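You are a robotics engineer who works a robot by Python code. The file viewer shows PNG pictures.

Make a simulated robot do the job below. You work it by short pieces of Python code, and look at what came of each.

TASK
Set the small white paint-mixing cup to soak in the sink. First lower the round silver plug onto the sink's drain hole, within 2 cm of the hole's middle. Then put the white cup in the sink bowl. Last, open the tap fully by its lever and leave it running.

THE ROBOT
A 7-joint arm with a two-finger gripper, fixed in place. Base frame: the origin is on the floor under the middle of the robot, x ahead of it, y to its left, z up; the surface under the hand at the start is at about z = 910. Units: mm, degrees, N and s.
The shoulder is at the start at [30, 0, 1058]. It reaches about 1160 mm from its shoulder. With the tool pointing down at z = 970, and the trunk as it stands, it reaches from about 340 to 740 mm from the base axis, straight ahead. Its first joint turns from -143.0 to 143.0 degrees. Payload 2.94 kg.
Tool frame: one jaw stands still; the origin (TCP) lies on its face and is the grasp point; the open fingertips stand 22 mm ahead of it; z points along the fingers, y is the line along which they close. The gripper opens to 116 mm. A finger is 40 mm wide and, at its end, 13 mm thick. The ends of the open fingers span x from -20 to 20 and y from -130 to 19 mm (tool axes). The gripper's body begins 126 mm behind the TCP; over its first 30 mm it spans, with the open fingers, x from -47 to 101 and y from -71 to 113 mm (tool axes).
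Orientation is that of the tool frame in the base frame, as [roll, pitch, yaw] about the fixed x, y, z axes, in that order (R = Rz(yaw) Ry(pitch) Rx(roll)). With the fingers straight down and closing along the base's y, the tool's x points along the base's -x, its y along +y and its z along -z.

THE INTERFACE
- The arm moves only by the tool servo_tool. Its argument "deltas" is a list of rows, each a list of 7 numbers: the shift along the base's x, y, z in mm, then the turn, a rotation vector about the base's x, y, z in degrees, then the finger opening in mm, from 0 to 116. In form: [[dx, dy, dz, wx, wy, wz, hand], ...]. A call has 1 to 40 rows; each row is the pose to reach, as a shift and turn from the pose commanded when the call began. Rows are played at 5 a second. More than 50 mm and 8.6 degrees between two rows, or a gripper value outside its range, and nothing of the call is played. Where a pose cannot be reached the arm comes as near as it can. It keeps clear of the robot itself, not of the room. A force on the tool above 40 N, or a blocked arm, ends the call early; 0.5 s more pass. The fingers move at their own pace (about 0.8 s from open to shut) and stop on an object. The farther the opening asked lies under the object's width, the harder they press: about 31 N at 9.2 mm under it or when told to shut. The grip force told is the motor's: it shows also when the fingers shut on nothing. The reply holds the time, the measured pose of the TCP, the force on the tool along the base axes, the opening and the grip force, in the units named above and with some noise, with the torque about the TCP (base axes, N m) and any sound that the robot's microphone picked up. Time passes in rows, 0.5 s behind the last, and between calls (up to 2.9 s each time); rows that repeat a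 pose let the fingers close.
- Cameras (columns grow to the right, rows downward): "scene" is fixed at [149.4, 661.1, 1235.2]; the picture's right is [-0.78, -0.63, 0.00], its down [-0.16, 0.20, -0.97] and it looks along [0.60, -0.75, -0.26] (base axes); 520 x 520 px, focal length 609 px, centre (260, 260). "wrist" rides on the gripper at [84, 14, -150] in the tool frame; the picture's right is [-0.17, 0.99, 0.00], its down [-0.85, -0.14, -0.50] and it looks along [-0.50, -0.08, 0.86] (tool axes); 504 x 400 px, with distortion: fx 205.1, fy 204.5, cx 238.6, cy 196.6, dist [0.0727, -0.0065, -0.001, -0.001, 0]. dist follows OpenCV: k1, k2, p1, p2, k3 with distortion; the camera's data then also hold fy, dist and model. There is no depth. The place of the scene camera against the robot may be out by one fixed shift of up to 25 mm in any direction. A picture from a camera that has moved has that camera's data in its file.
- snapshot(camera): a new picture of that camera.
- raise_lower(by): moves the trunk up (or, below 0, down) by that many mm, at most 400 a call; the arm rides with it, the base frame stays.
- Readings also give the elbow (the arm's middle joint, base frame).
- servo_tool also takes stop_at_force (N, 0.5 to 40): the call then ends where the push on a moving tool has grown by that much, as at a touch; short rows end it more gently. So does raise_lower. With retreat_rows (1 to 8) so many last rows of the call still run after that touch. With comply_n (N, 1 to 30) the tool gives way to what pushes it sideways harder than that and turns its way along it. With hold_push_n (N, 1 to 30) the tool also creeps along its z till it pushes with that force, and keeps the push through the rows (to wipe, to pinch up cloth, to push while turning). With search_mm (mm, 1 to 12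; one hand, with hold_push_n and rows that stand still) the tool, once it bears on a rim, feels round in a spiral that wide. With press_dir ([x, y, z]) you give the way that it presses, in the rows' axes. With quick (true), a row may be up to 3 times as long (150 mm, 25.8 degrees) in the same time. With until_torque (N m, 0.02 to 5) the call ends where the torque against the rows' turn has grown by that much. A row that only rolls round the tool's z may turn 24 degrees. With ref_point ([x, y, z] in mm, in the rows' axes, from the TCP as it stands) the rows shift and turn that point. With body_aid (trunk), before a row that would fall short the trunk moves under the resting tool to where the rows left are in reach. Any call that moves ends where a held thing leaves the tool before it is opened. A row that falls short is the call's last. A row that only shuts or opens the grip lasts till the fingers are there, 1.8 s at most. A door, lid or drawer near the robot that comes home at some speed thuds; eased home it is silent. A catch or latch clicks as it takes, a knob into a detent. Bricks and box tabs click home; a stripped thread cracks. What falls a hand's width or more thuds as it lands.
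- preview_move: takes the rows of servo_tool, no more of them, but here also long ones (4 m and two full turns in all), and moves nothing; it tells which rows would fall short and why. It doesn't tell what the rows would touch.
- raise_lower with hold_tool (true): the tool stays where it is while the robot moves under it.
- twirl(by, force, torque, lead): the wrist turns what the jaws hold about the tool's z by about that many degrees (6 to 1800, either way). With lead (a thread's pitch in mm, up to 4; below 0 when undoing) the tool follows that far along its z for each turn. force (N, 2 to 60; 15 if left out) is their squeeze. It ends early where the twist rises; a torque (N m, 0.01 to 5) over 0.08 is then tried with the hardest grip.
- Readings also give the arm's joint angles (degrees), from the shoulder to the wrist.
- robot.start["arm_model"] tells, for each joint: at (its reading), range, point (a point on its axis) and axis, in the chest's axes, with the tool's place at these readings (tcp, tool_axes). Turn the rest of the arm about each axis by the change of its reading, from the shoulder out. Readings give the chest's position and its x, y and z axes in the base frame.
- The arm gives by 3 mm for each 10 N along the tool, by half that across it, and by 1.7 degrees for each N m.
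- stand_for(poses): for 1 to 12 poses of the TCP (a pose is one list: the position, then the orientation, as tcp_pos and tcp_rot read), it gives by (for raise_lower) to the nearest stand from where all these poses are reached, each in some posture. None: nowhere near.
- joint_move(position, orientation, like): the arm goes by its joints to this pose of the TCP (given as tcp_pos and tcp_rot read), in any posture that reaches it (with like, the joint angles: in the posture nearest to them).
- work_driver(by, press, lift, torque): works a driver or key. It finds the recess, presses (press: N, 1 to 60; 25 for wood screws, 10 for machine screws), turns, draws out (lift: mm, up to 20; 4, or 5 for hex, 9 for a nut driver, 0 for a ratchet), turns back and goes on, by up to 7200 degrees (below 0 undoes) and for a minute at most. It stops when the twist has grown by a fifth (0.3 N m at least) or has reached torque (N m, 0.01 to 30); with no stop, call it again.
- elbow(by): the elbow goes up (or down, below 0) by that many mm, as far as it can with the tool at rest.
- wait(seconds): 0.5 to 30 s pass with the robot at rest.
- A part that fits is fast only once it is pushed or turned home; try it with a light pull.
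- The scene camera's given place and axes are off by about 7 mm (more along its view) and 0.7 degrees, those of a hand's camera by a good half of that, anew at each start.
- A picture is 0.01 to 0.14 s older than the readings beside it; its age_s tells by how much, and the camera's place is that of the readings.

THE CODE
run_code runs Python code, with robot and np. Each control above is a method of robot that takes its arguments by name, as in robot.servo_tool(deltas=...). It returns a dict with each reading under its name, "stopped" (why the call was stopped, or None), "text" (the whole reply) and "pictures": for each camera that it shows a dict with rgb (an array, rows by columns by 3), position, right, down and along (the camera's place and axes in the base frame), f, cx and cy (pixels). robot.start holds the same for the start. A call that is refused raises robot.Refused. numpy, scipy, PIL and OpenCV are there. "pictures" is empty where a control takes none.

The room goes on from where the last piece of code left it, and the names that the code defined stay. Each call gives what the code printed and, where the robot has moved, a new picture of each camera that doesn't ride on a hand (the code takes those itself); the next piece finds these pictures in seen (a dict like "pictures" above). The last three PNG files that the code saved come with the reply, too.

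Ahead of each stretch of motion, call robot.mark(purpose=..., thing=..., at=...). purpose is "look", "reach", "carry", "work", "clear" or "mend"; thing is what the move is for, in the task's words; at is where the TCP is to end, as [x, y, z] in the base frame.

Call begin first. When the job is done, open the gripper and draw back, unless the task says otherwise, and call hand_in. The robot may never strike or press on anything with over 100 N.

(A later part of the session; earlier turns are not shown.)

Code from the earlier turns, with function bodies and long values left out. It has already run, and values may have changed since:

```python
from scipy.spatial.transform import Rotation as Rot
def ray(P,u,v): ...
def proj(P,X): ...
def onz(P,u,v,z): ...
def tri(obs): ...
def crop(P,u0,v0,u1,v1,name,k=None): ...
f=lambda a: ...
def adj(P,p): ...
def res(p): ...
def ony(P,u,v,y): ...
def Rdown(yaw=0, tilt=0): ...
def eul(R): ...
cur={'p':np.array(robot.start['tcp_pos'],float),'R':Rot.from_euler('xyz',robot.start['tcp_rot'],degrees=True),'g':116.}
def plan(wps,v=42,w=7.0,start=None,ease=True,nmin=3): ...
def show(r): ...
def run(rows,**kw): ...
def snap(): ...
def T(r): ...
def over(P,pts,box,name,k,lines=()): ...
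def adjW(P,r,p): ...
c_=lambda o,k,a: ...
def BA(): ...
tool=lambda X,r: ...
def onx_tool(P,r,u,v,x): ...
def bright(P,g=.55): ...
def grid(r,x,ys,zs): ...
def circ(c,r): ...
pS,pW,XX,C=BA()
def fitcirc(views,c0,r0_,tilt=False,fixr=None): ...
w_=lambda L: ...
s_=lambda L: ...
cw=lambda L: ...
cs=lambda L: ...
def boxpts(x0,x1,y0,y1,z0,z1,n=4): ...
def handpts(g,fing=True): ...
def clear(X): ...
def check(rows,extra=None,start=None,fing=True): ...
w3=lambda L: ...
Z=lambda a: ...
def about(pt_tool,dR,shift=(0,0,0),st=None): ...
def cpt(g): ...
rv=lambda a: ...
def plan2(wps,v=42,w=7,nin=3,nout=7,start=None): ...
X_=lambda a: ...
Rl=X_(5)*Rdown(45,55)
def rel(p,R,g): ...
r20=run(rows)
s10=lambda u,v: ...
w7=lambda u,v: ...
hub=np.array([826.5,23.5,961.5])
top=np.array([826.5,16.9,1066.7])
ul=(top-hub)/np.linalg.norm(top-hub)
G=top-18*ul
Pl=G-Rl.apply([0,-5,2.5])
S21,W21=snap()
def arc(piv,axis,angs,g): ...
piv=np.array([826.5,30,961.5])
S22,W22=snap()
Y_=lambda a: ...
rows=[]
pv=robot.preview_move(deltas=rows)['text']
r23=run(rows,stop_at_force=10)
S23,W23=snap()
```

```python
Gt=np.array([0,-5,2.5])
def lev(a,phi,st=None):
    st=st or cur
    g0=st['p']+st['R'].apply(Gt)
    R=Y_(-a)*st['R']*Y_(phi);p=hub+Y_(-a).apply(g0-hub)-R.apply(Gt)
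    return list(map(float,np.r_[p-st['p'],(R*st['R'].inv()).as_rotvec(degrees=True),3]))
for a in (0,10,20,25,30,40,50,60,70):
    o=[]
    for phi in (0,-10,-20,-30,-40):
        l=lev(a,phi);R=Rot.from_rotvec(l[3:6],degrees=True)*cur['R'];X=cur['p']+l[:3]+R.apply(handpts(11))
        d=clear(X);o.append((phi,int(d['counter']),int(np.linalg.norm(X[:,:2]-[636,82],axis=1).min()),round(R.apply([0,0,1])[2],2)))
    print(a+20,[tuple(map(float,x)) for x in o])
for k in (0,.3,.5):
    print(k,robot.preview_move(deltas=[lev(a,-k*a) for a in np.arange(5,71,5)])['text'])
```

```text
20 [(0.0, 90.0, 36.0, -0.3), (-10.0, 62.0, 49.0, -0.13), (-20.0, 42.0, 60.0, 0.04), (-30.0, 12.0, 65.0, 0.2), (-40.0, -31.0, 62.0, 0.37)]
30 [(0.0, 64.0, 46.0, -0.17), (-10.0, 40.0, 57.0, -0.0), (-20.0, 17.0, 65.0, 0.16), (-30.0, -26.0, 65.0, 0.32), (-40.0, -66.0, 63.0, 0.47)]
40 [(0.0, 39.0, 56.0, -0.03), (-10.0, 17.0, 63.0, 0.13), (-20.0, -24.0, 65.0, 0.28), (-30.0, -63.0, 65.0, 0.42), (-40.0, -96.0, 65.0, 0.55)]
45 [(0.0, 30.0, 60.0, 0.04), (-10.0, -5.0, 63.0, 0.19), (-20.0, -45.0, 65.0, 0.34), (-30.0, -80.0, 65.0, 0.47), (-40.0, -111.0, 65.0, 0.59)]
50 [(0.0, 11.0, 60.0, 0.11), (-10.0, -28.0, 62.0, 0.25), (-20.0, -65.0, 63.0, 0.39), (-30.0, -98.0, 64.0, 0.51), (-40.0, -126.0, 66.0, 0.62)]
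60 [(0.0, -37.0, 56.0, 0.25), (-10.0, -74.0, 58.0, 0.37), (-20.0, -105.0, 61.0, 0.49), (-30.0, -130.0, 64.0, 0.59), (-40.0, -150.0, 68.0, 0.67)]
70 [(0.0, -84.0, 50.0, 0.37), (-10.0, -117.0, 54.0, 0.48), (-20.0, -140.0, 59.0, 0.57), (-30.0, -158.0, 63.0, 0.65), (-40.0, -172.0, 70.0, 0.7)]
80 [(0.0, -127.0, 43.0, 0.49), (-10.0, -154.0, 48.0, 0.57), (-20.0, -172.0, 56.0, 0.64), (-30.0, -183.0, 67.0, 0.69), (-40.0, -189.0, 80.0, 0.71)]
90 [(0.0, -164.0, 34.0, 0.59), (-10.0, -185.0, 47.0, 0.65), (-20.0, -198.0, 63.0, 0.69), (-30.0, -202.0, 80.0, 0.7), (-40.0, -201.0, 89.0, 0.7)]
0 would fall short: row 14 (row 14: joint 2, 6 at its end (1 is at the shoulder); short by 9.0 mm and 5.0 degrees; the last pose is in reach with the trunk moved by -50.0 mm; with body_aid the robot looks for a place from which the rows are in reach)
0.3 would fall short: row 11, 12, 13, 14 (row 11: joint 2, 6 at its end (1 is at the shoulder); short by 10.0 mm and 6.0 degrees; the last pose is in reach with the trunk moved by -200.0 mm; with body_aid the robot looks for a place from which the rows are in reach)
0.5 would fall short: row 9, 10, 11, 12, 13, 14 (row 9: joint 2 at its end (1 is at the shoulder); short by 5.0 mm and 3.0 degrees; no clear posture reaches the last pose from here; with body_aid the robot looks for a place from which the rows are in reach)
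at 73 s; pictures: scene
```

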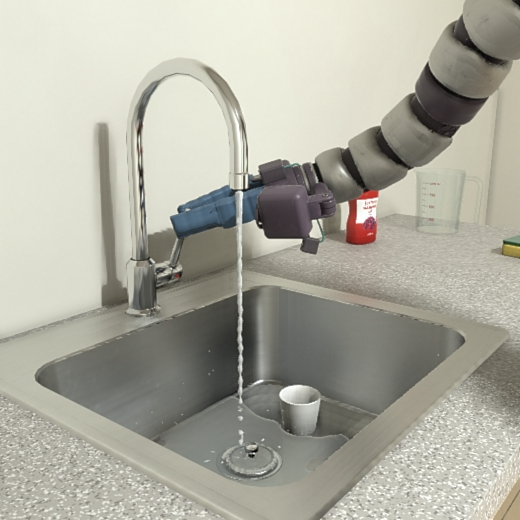

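```python
u0=Y_(-20).apply(ul)
def lev(a,phi,psi,g=3,st=None):
    st=st or cur
    g0=st['p']+st['R'].apply(Gt)
    R=Y_(-a)*Rot.from_rotvec(u0*psi,degrees=True)*st['R']*Y_(phi);p=hub+Y_(-a).apply(g0-hub)-R.apply(Gt)
    return list(map(float,np.r_[p-st['p'],(R*st['R'].inv()).as_rotvec(degrees=True),g]))
H11=handpts(11)
def ev(l):
    R=Rot.from_rotvec(l[3:6],degrees=True)*cur['R'];X=cur['p']+l[:3]+R.apply(H11);d=clear(X)
    return int(d['counter']),int(np.linalg.norm(X[:,:2]-[636,82],axis=1).min()),int(d['tap']),int(d['wall']),round(float(R.apply([0,0,1])[2]),2)
for a in (10,20,30,40,50,60,70):
    print('a',a+20)
    for phi in (0,10,20,30):
        print('  ',phi,[(psi,)+ev(lev(a,phi,psi))[:2] for psi in(0,10,20,30,40,50,60)])
```

```text
a 30
   0 [(0, 64, 46), (10, 60, 69), (20, 64, 92), (30, 70, 114), (40, 82, 125), (50, 89, 131), (60, 92, 129)]
   10 [(0, 91, 33), (10, 88, 53), (20, 88, 75), (30, 92, 97), (40, 92, 118), (50, 91, 126), (60, 92, 131)]
   20 [(0, 93, 18), (10, 92, 36), (20, 92, 57), (30, 91, 78), (40, 91, 97), (50, 92, 114), (60, 92, 126)]
   30 [(0, 92, 7), (10, 92, 18), (20, 92, 37), (30, 92, 56), (40, 92, 75), (50, 93, 91), (60, 94, 104)]
a 40
   0 [(0, 39, 56), (10, 35, 76), (20, 41, 97), (30, 53, 110), (40, 60, 115), (50, 64, 120), (60, 74, 119)]
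   10 [(0, 64, 46), (10, 60, 64), (20, 65, 83), (30, 75, 102), (40, 81, 110), (50, 81, 115), (60, 83, 121)]
   20 [(0, 85, 32), (10, 84, 48), (20, 83, 66), (30, 83, 83), (40, 83, 99), (50, 84, 110), (60, 84, 115)]
   30 [(0, 84, 16), (10, 83, 30), (20, 83, 46), (30, 83, 62), (40, 84, 77), (50, 85, 89), (60, 86, 100)]
a 50
   0 [(0, 11, 60), (10, 16, 80), (20, 16, 97), (30, 22, 102), (40, 28, 108), (50, 40, 112), (60, 51, 111)]
   10 [(0, 38, 55), (10, 34, 70), (20, 40, 88), (30, 46, 97), (40, 49, 102), (50, 55, 108), (60, 64, 113)]
   20 [(0, 62, 44), (10, 58, 57), (20, 63, 73), (30, 73, 88), (40, 72, 97), (50, 70, 102), (60, 75, 107)]
   30 [(0, 74, 29), (10, 74, 41), (20, 74, 55), (30, 74, 68), (40, 74, 80), (50, 76, 91), (60, 77, 98)]
a 60
   0 [(0, -37, 56), (10, -15, 78), (20, 1, 92), (30, 10, 98), (40, -1, 103), (50, 13, 106), (60, 28, 106)]
   10 [(0, 6, 54), (10, 15, 71), (20, 11, 88), (30, 27, 92), (40, 14, 97), (50, 27, 103), (60, 38, 107)]
   20 [(0, 39, 50), (10, 34, 62), (20, 33, 76), (30, 48, 88), (40, 37, 92), (50, 43, 97), (60, 49, 102)]
   30 [(0, 62, 39), (10, 58, 49), (20, 58, 61), (30, 64, 73), (40, 63, 84), (50, 61, 90), (60, 60, 84)]
a 70
   0 [(0, -84, 50), (10, -61, 73), (20, -30, 90), (30, -2, 96), (40, -35, 101), (50, -10, 102), (60, 9, 103)]
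   10 [(0, -40, 47), (10, -33, 66), (20, -7, 84), (30, 9, 90), (40, 2, 95), (50, -2, 101), (60, 16, 104)]
   20 [(0, 9, 45), (10, 4, 60), (20, 11, 73), (30, 22, 85), (40, 21, 90), (50, 10, 95), (60, 23, 97)]
   30 [(0, 46, 44), (10, 35, 52), (20, 30, 62), (30, 38, 74), (40, 45, 82), (50, 28, 88), (60, 35, 75)]
a 80
   0 [(0, -127, 43), (10, -107, 65), (20, -75, 89), (30, -38, 96), (40, -65, 99), (50, -37, 101), (60, -12, 101)]
   10 [(0, -89, 38), (10, -83, 56), (20, -56, 76), (30, -24, 91), (40, -20, 96), (50, -34, 100), (60, -11, 97)]
   20 [(0, -41, 34), (10, -49, 50), (20, -32, 64), (30, -10, 82), (40, 18, 90), (50, -28, 95), (60, -5, 90)]
   30 [(0, 21, 34), (10, 13, 45), (20, 10, 53), (30, 11, 67), (40, 27, 81), (50, 22, 86), (60, 5, 75)]
a 90
   0 [(0, -164, 34), (10, -148, 59), (20, -115, 85), (30, -85, 99), (40, -92, 101), (50, -65, 98), (60, -41, 95)]
   10 [(0, -148, 26), (10, -129, 46), (20, -104, 69), (30, -72, 93), (40, -92, 99), (50, -65, 96), (60, -40, 91)]
   20 [(0, -93, 23), (10, -101, 35), (20, -85, 53), (30, -63, 74), (40, -37, 93), (50, -65, 90), (60, -38, 84)]
   30 [(0, 14, 18), (10, 1, 30), (20, -37, 39), (30, -29, 56), (40, -19, 76), (50, 1, 81), (60, 2, 74)]
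at 73 s; pictures: none, as the robot has not moved
```

```python
A=np.arange(3,49,3.)
rows=[lev(a,np.interp(a,[0,10,20,30,40,50],[0,7,14,22,30,36]),np.interp(a,[0,30,50],[0,6,8]),7) for a in A]
print([ev(l)[:2] for l in rows])
pv=robot.preview_move(deltas=rows)['text'];print(pv);assert 'every row' in pv
st20=dict(cur)
robot.mark(purpose='work',thing='tap lever',at=[float(a) for a in cur['p']+rows[-1][:3]])
r24=run(rows,stop_at_force=10);S24,W24=snap()
def ang(r):
    p,R=T(r);v=p+R.apply(Gt)-hub;return np.degrees(np.arctan2(-v[0],v[2])),np.hypot(v[0],v[2])
print(ang(r23),ang(r24))
crop(bright(W24,.6),130,70,330,270,'c.png',6);crop(bright(S24,.8),110,150,310,350,'b.png',6)
```

```text
[(88, 37), (86, 38), (84, 40), (81, 43), (78, 45), (75, 47), (72, 48), (70, 48), (68, 49), (66, 49), (64, 49), (62, 48), (60, 47), (58, 46), (55, 45), (52, 44)]
every row is in reach
time: 78.3
tcp_pos: [764.6, 17.5, 1027.3]
tcp_rot: [-118.3, 57.4, -80.8]
wrist_force: [4.1, -0.3, -0.3]
moment: [0.01, 0.27, 0.14]
opening: 11.6
grip_force: 14.7
joint angles: [40.8, 17.3, -28.1, 24.5, -29.5, -25.3, 5.7]
elbow: [410.1, -70.4, 1293.7]
joints allow a turn about the tool's z of: [180.0, -180.0]
trunk travel left (down, up): [-236.0, 254.0]
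chest position: [2.7, -0.9, 1140.5]
chest axes: [[1.0, 0.0001, -0.0024], [-0.0001, 1.0, 0.0005], [0.0024, -0.0005, 1.0]]
stopped in row 9: the force on the tool changed by as much as was asked; the commanded pose now lies on the row's line, as far along as the tool got
(np.float64(19.946459687139143), np.float64(88.47111537939793)) (np.float64(40.14242353700061), np.float64(88.34302053186364))
c.png origin 130 70 k 6
b.png origin 110 150 k 6
at 78 s; pictures: scene, c.png, b.png
```

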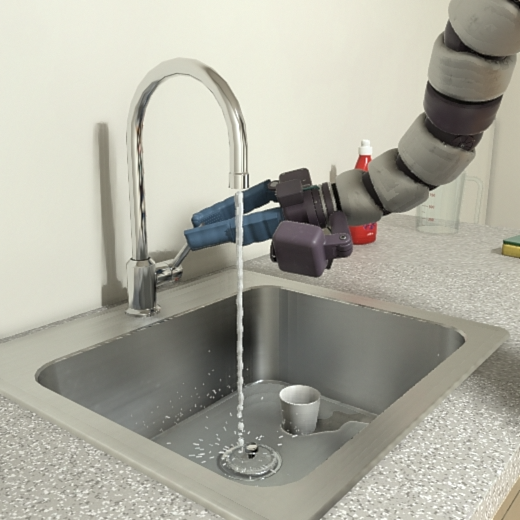

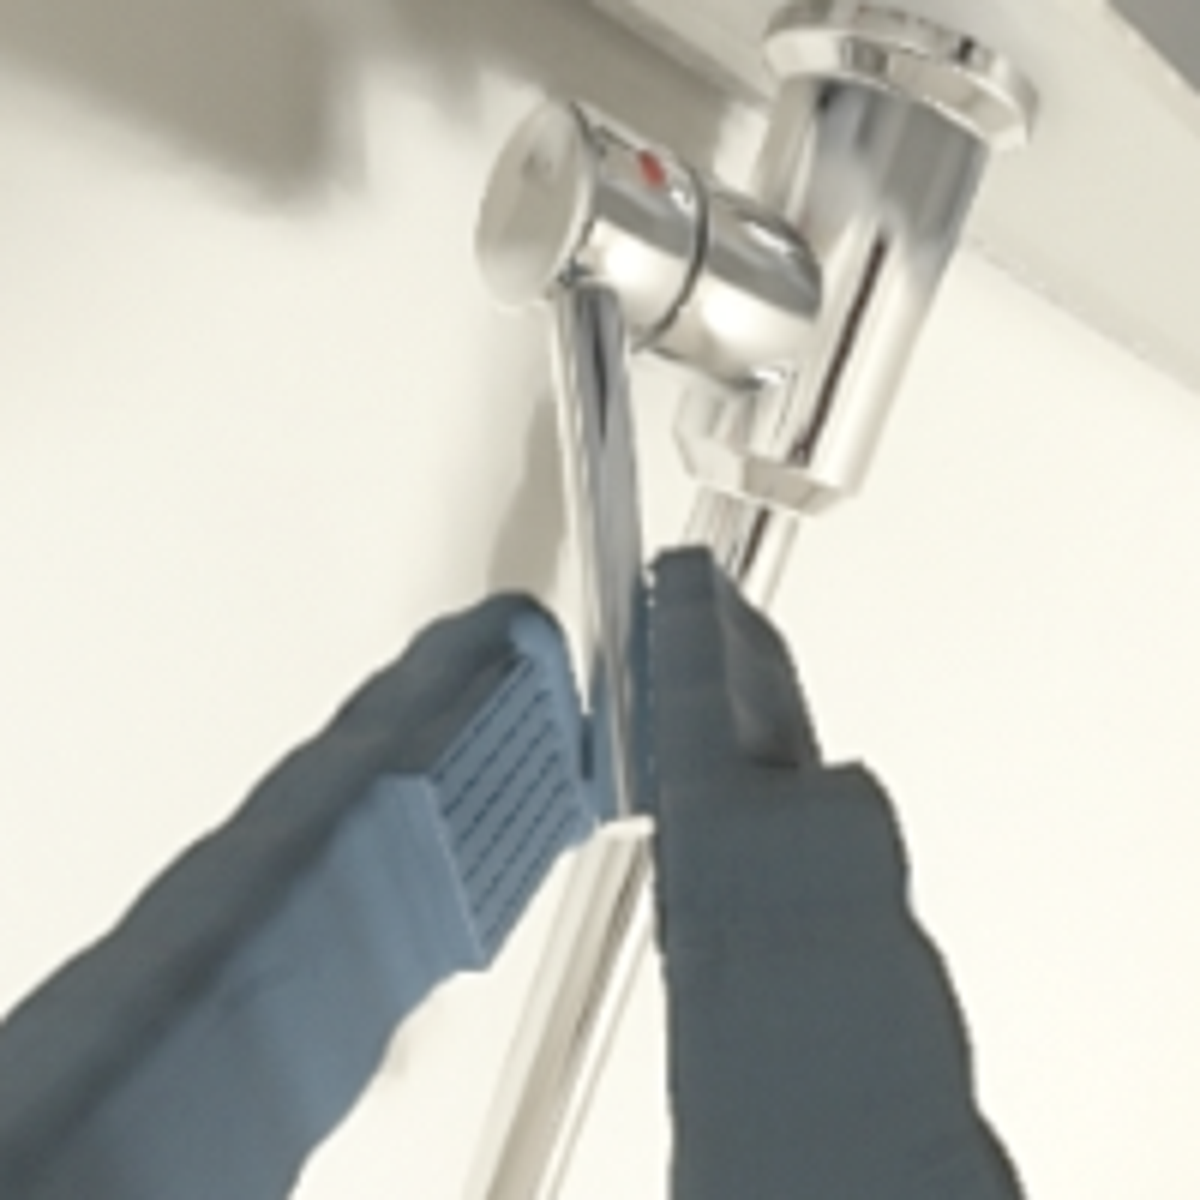

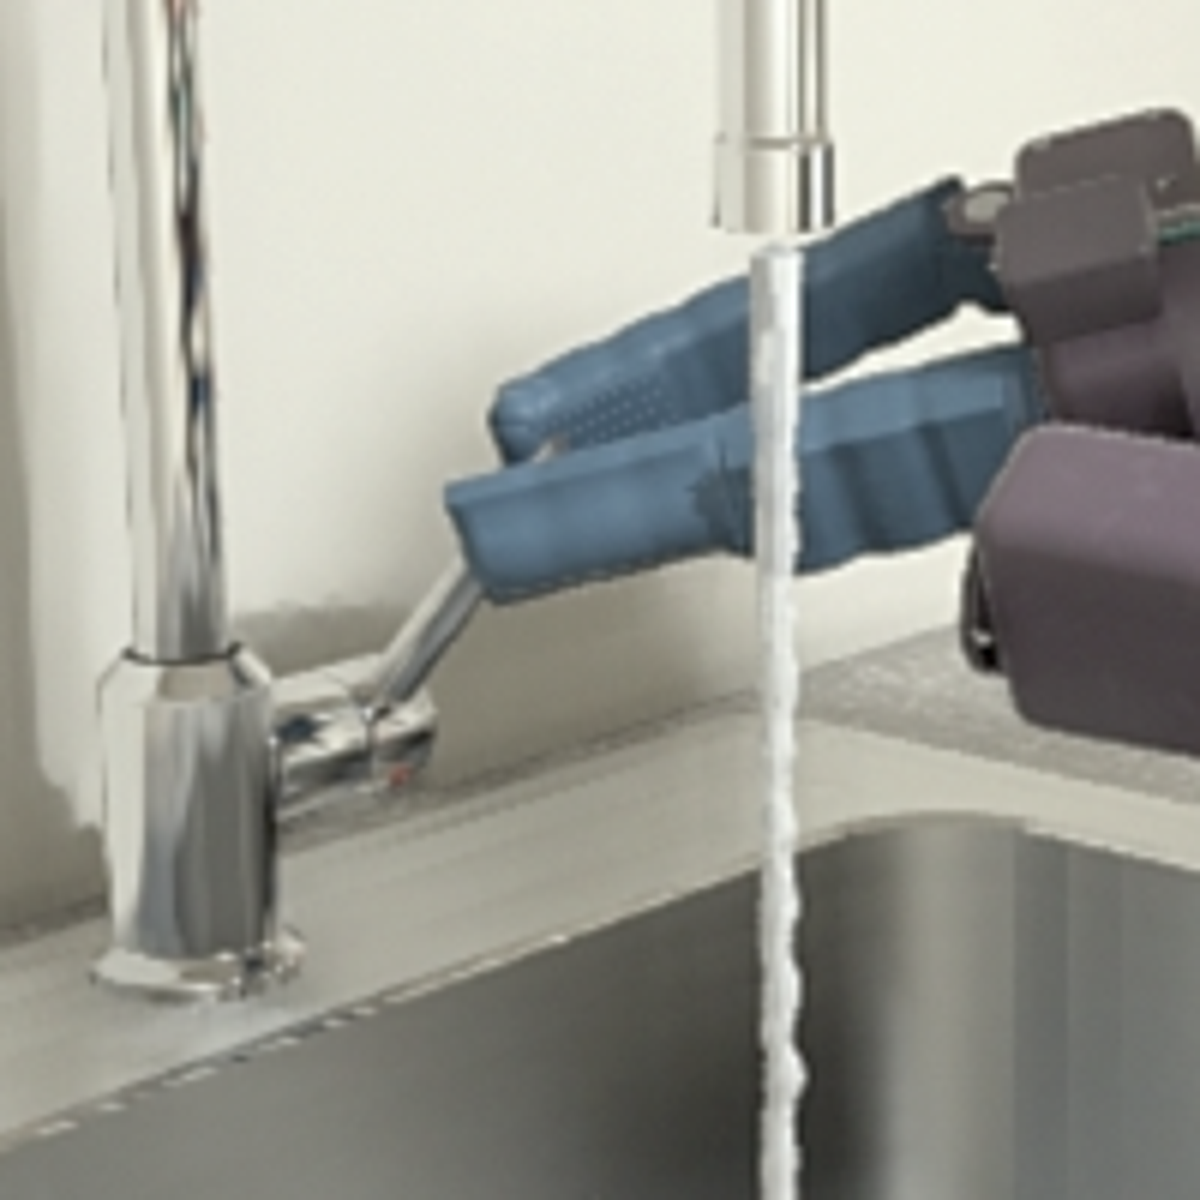

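```python
rows=arc(hub,[0,-1,0],[1.5,3,4],7)
robot.mark(purpose='work',thing='tap lever',at=[float(a) for a in cur['p']+rows[-1][:3]])
st24=dict(cur)
r25=run(rows);print(ang(r24),ang(r25))
cur['p']=st24['p']+rows[-1][:3];cur['R']=Y_(-4)*st24['R']
t_=Y_(-40).apply([1,0,0]);print('against the pull',np.dot(r24['wrist_force'],t_),np.dot(r25['wrist_force'],t_))
S25,W25=snap();crop(bright(S25,.8),110,150,310,350,'b.png',6)
st={'p':cur['p']+cur['R'].apply([0,4,0]),'R':cur['R'],'g':36}
out=plan2([(st['p']+st['R'].apply([0,3,-65]),st['R'],45),([640,-150,1150],Rdown(40,55),60)],start=st,nin=3,nout=3)
check(out,start=st);print([ev(l)[1] for l in out],robot.preview_move(deltas=out)['text'])
```

```text
time: 79.3
tcp_pos: [762.7, 18.5, 1025.7]
tcp_rot: [-110.0, 56.4, -74.3]
wrist_force: [11.2, -0.3, 7.2]
moment: [0.08, 0.16, 0.11]
opening: 13.1
grip_force: 20.3
joint angles: [40.5, 18.0, -28.5, 25.1, -24.6, -27.0, -0.4]
elbow: [410.7, -72.5, 1281.7]
joints allow a turn about the tool's z of: [190.0, -170.0]
trunk travel left (down, up): [-236.0, 254.0]
chest position: [2.3, -1.2, 1141.9]
chest axes: [[1.0, -0.0001, -0.0027], [0.0001, 1.0, 0.0007], [0.0027, -0.0007, 1.0]]
(np.float64(40.14242353700061), np.float64(88.34302053186364)) (np.float64(41.666624248092155), np.float64(88.78800857921829))
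against the pull 2.947945933881848 13.207768552675638
b.png origin 110 150 k 6
tap 64 [64, 91, 100, 110, 122, 138, 155, 172, 183, 188]
bottle 279 
wall 104 
counter 53 [57, 53, 54, 73, 104, 135, 166, 192, 203, 209]
[67, 81, 95, 116, 136, 155, 173, 190, 201, 206] every row is in reach
at 80 s; pictures: scene, b.png
```

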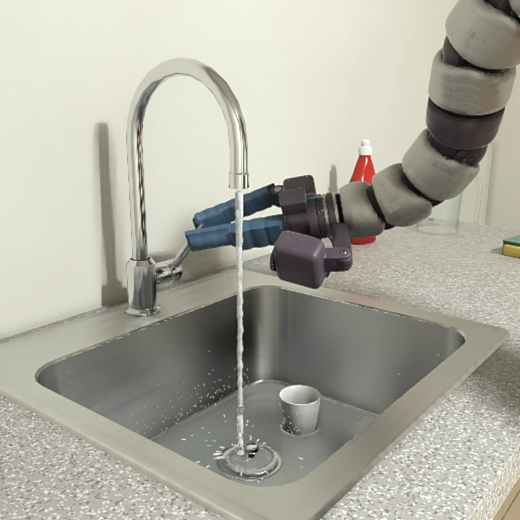

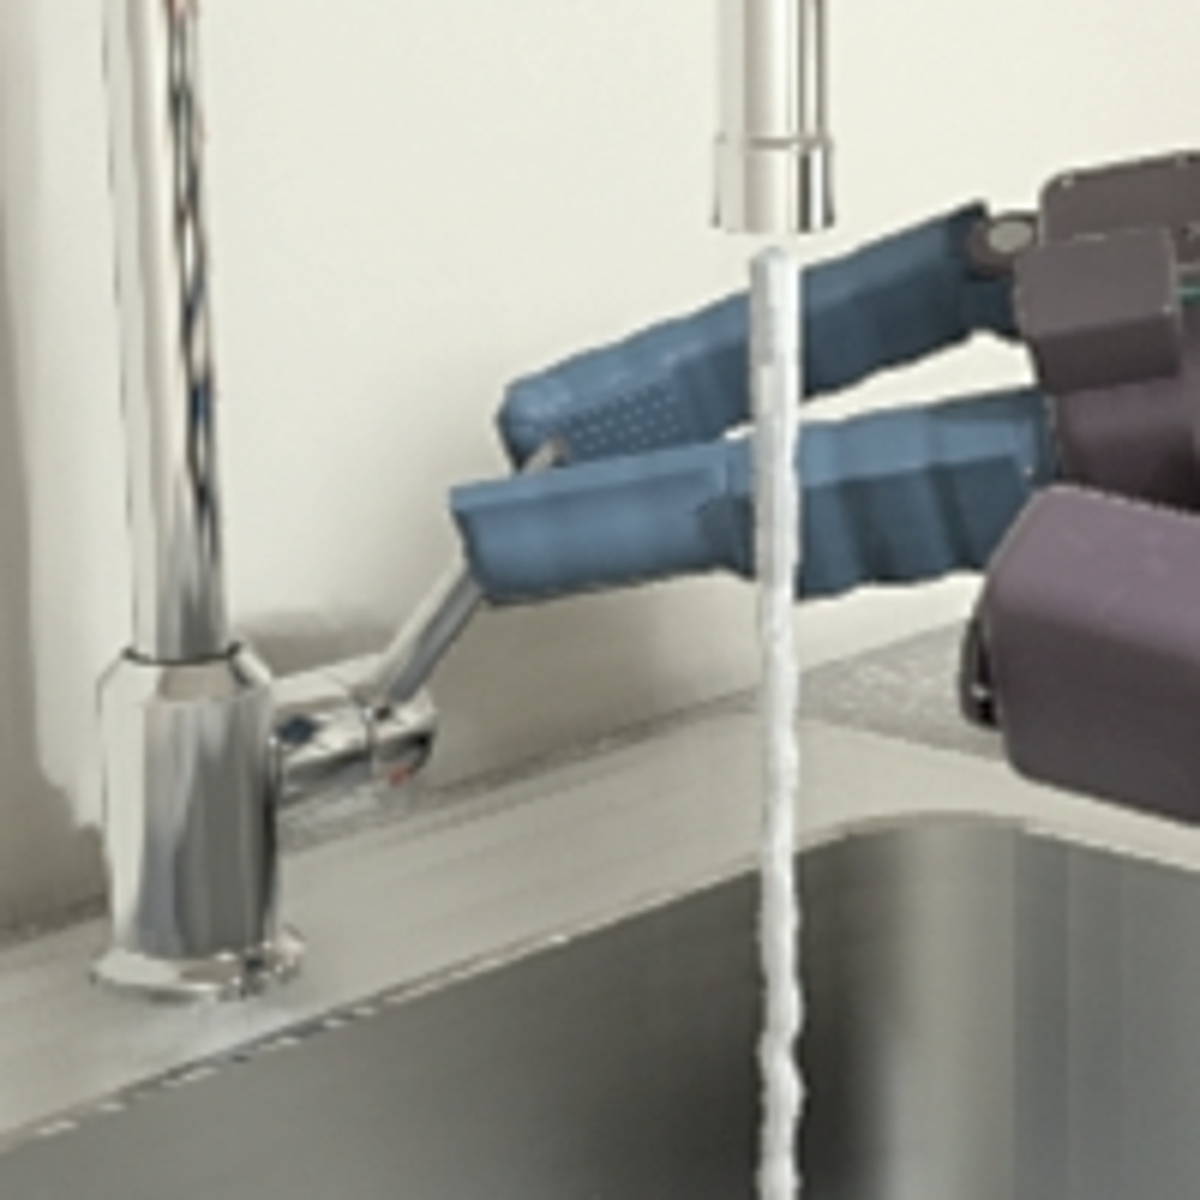

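```python
d=st['p']-cur['p']
rows=[[0,0,0,0,0,0,30],list(map(float,d))+[0,0,0,36]]+[list(map(float,np.array(l[:3])+d))+l[3:] for l in out]
robot.mark(purpose='clear',thing='tap lever',at=[640,-150,1150])
r26=run(rows);S26,W26=snap()
crop(S26,0,0,520,520,'a.png',3);crop(W26,0,0,504,400,'c.png',3)
over(bright(adj(S26,pS),.8),[hub+Y_(-a).apply(top-hub) for a in(35,40,45)],(110,150,310,350),'b.png',6)
```

```text
time: 83.7
tcp_pos: [639.5, -152.3, 1149.1]
tcp_rot: [-179.6, 55.1, -139.7]
wrist_force: [-0.2, 0.1, -0.6]
moment: [0.0, -0.06, 0.02]
opening: 58.8
grip_force: 0.0
joint angles: [66.5, 8.7, -27.5, 21.3, -73.2, -28.7, 63.7]
elbow: [320.5, -154.9, 1440.0]
joints allow a turn about the tool's z of: [110.0, -240.0]
trunk travel left (down, up): [-236.0, 254.0]
chest position: [2.0, -0.4, 1140.8]
chest axes: [[1.0, 0.0001, -0.0016], [-0.0001, 1.0, 0.0012], [0.0016, -0.0012, 1.0]]
a.png origin 0 0 k 3
c.png origin 0 0 k 3
at 84 s; pictures: scene, a.png, c.png, b.png
```

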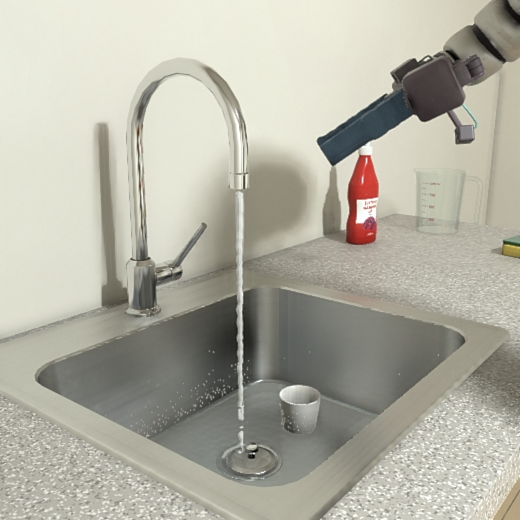

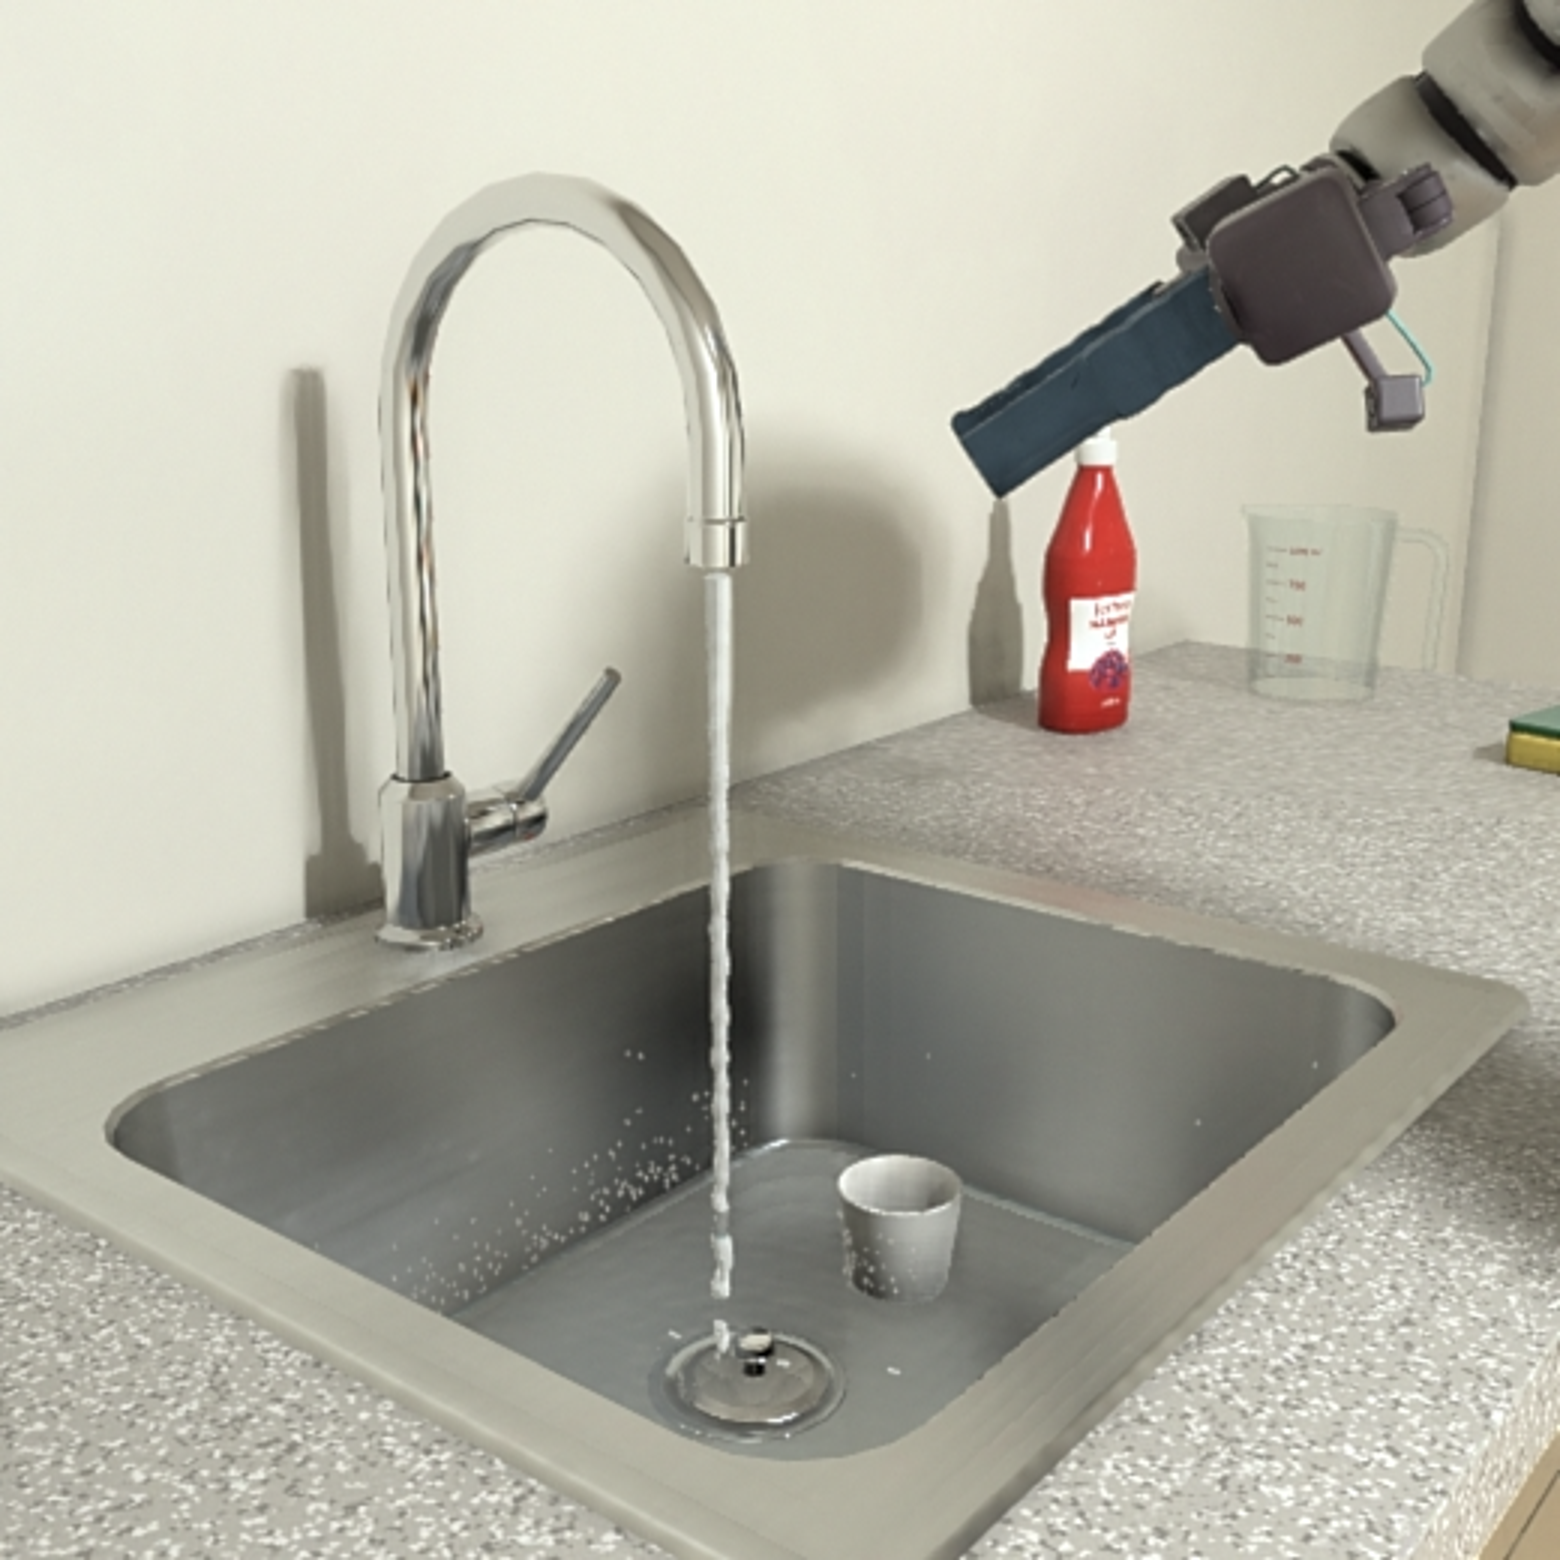

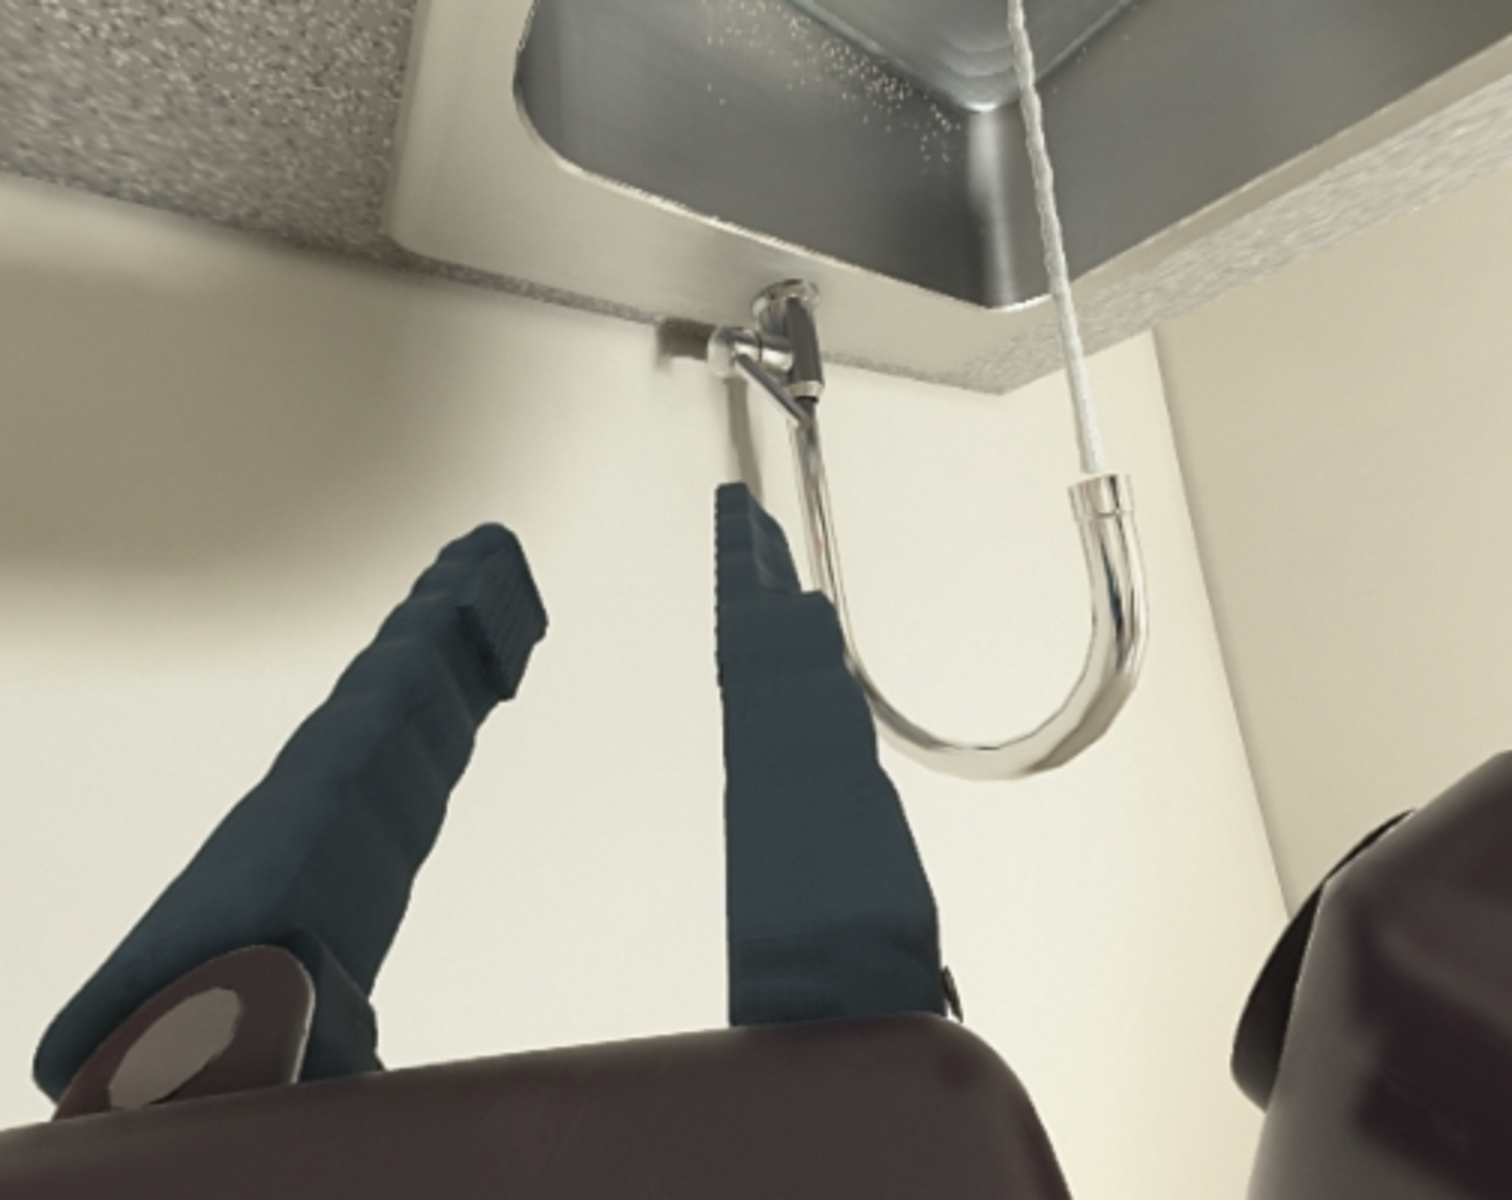

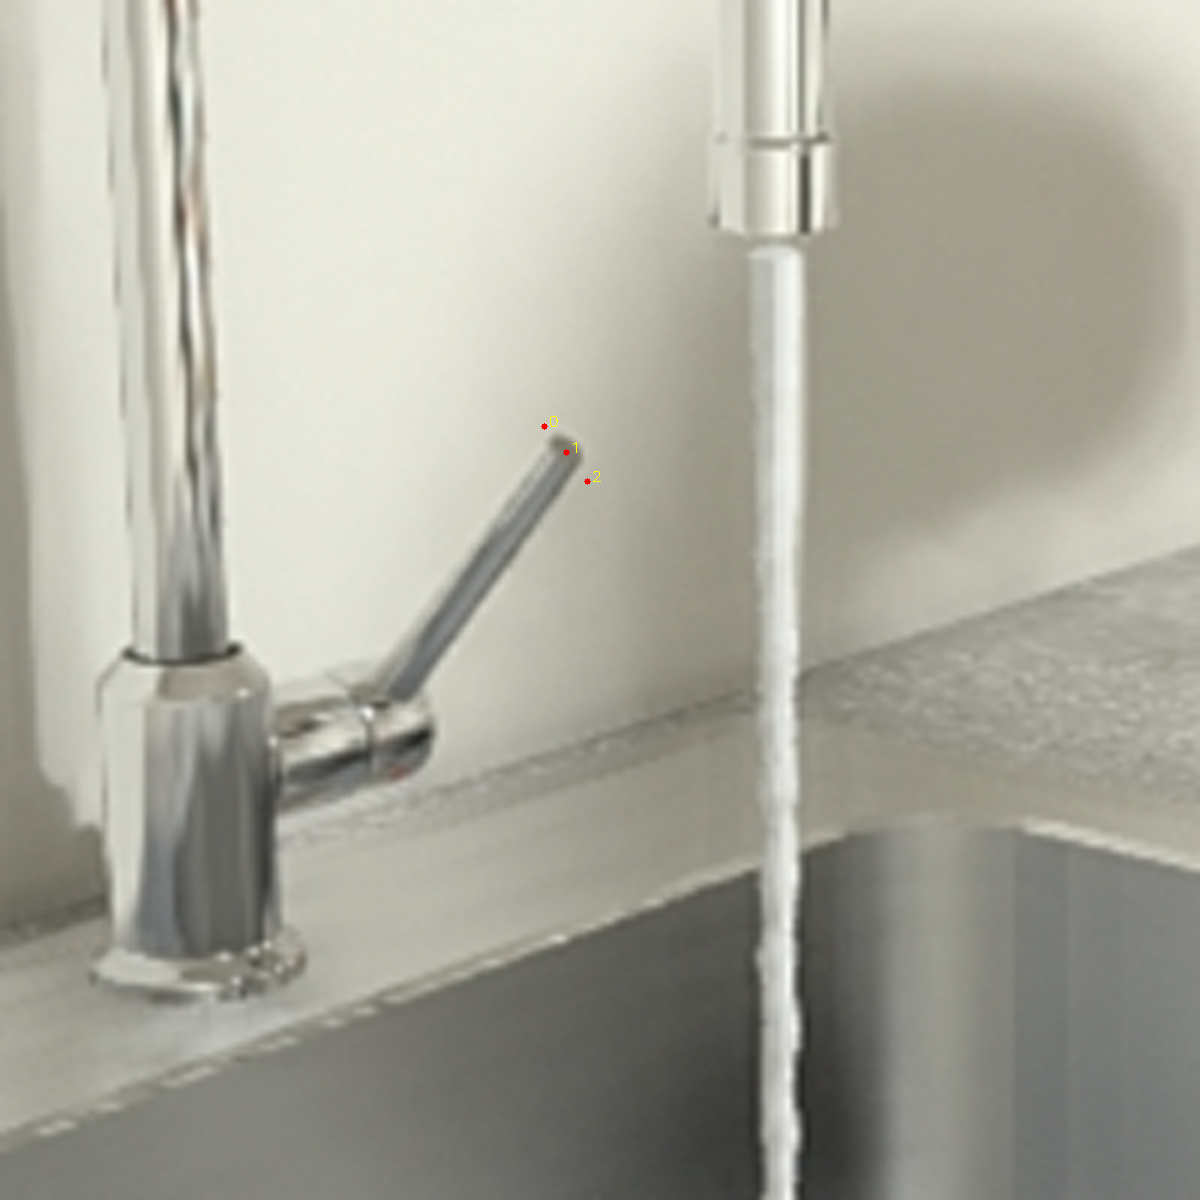

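Request:
hand_in()

```text
Handed in.
```

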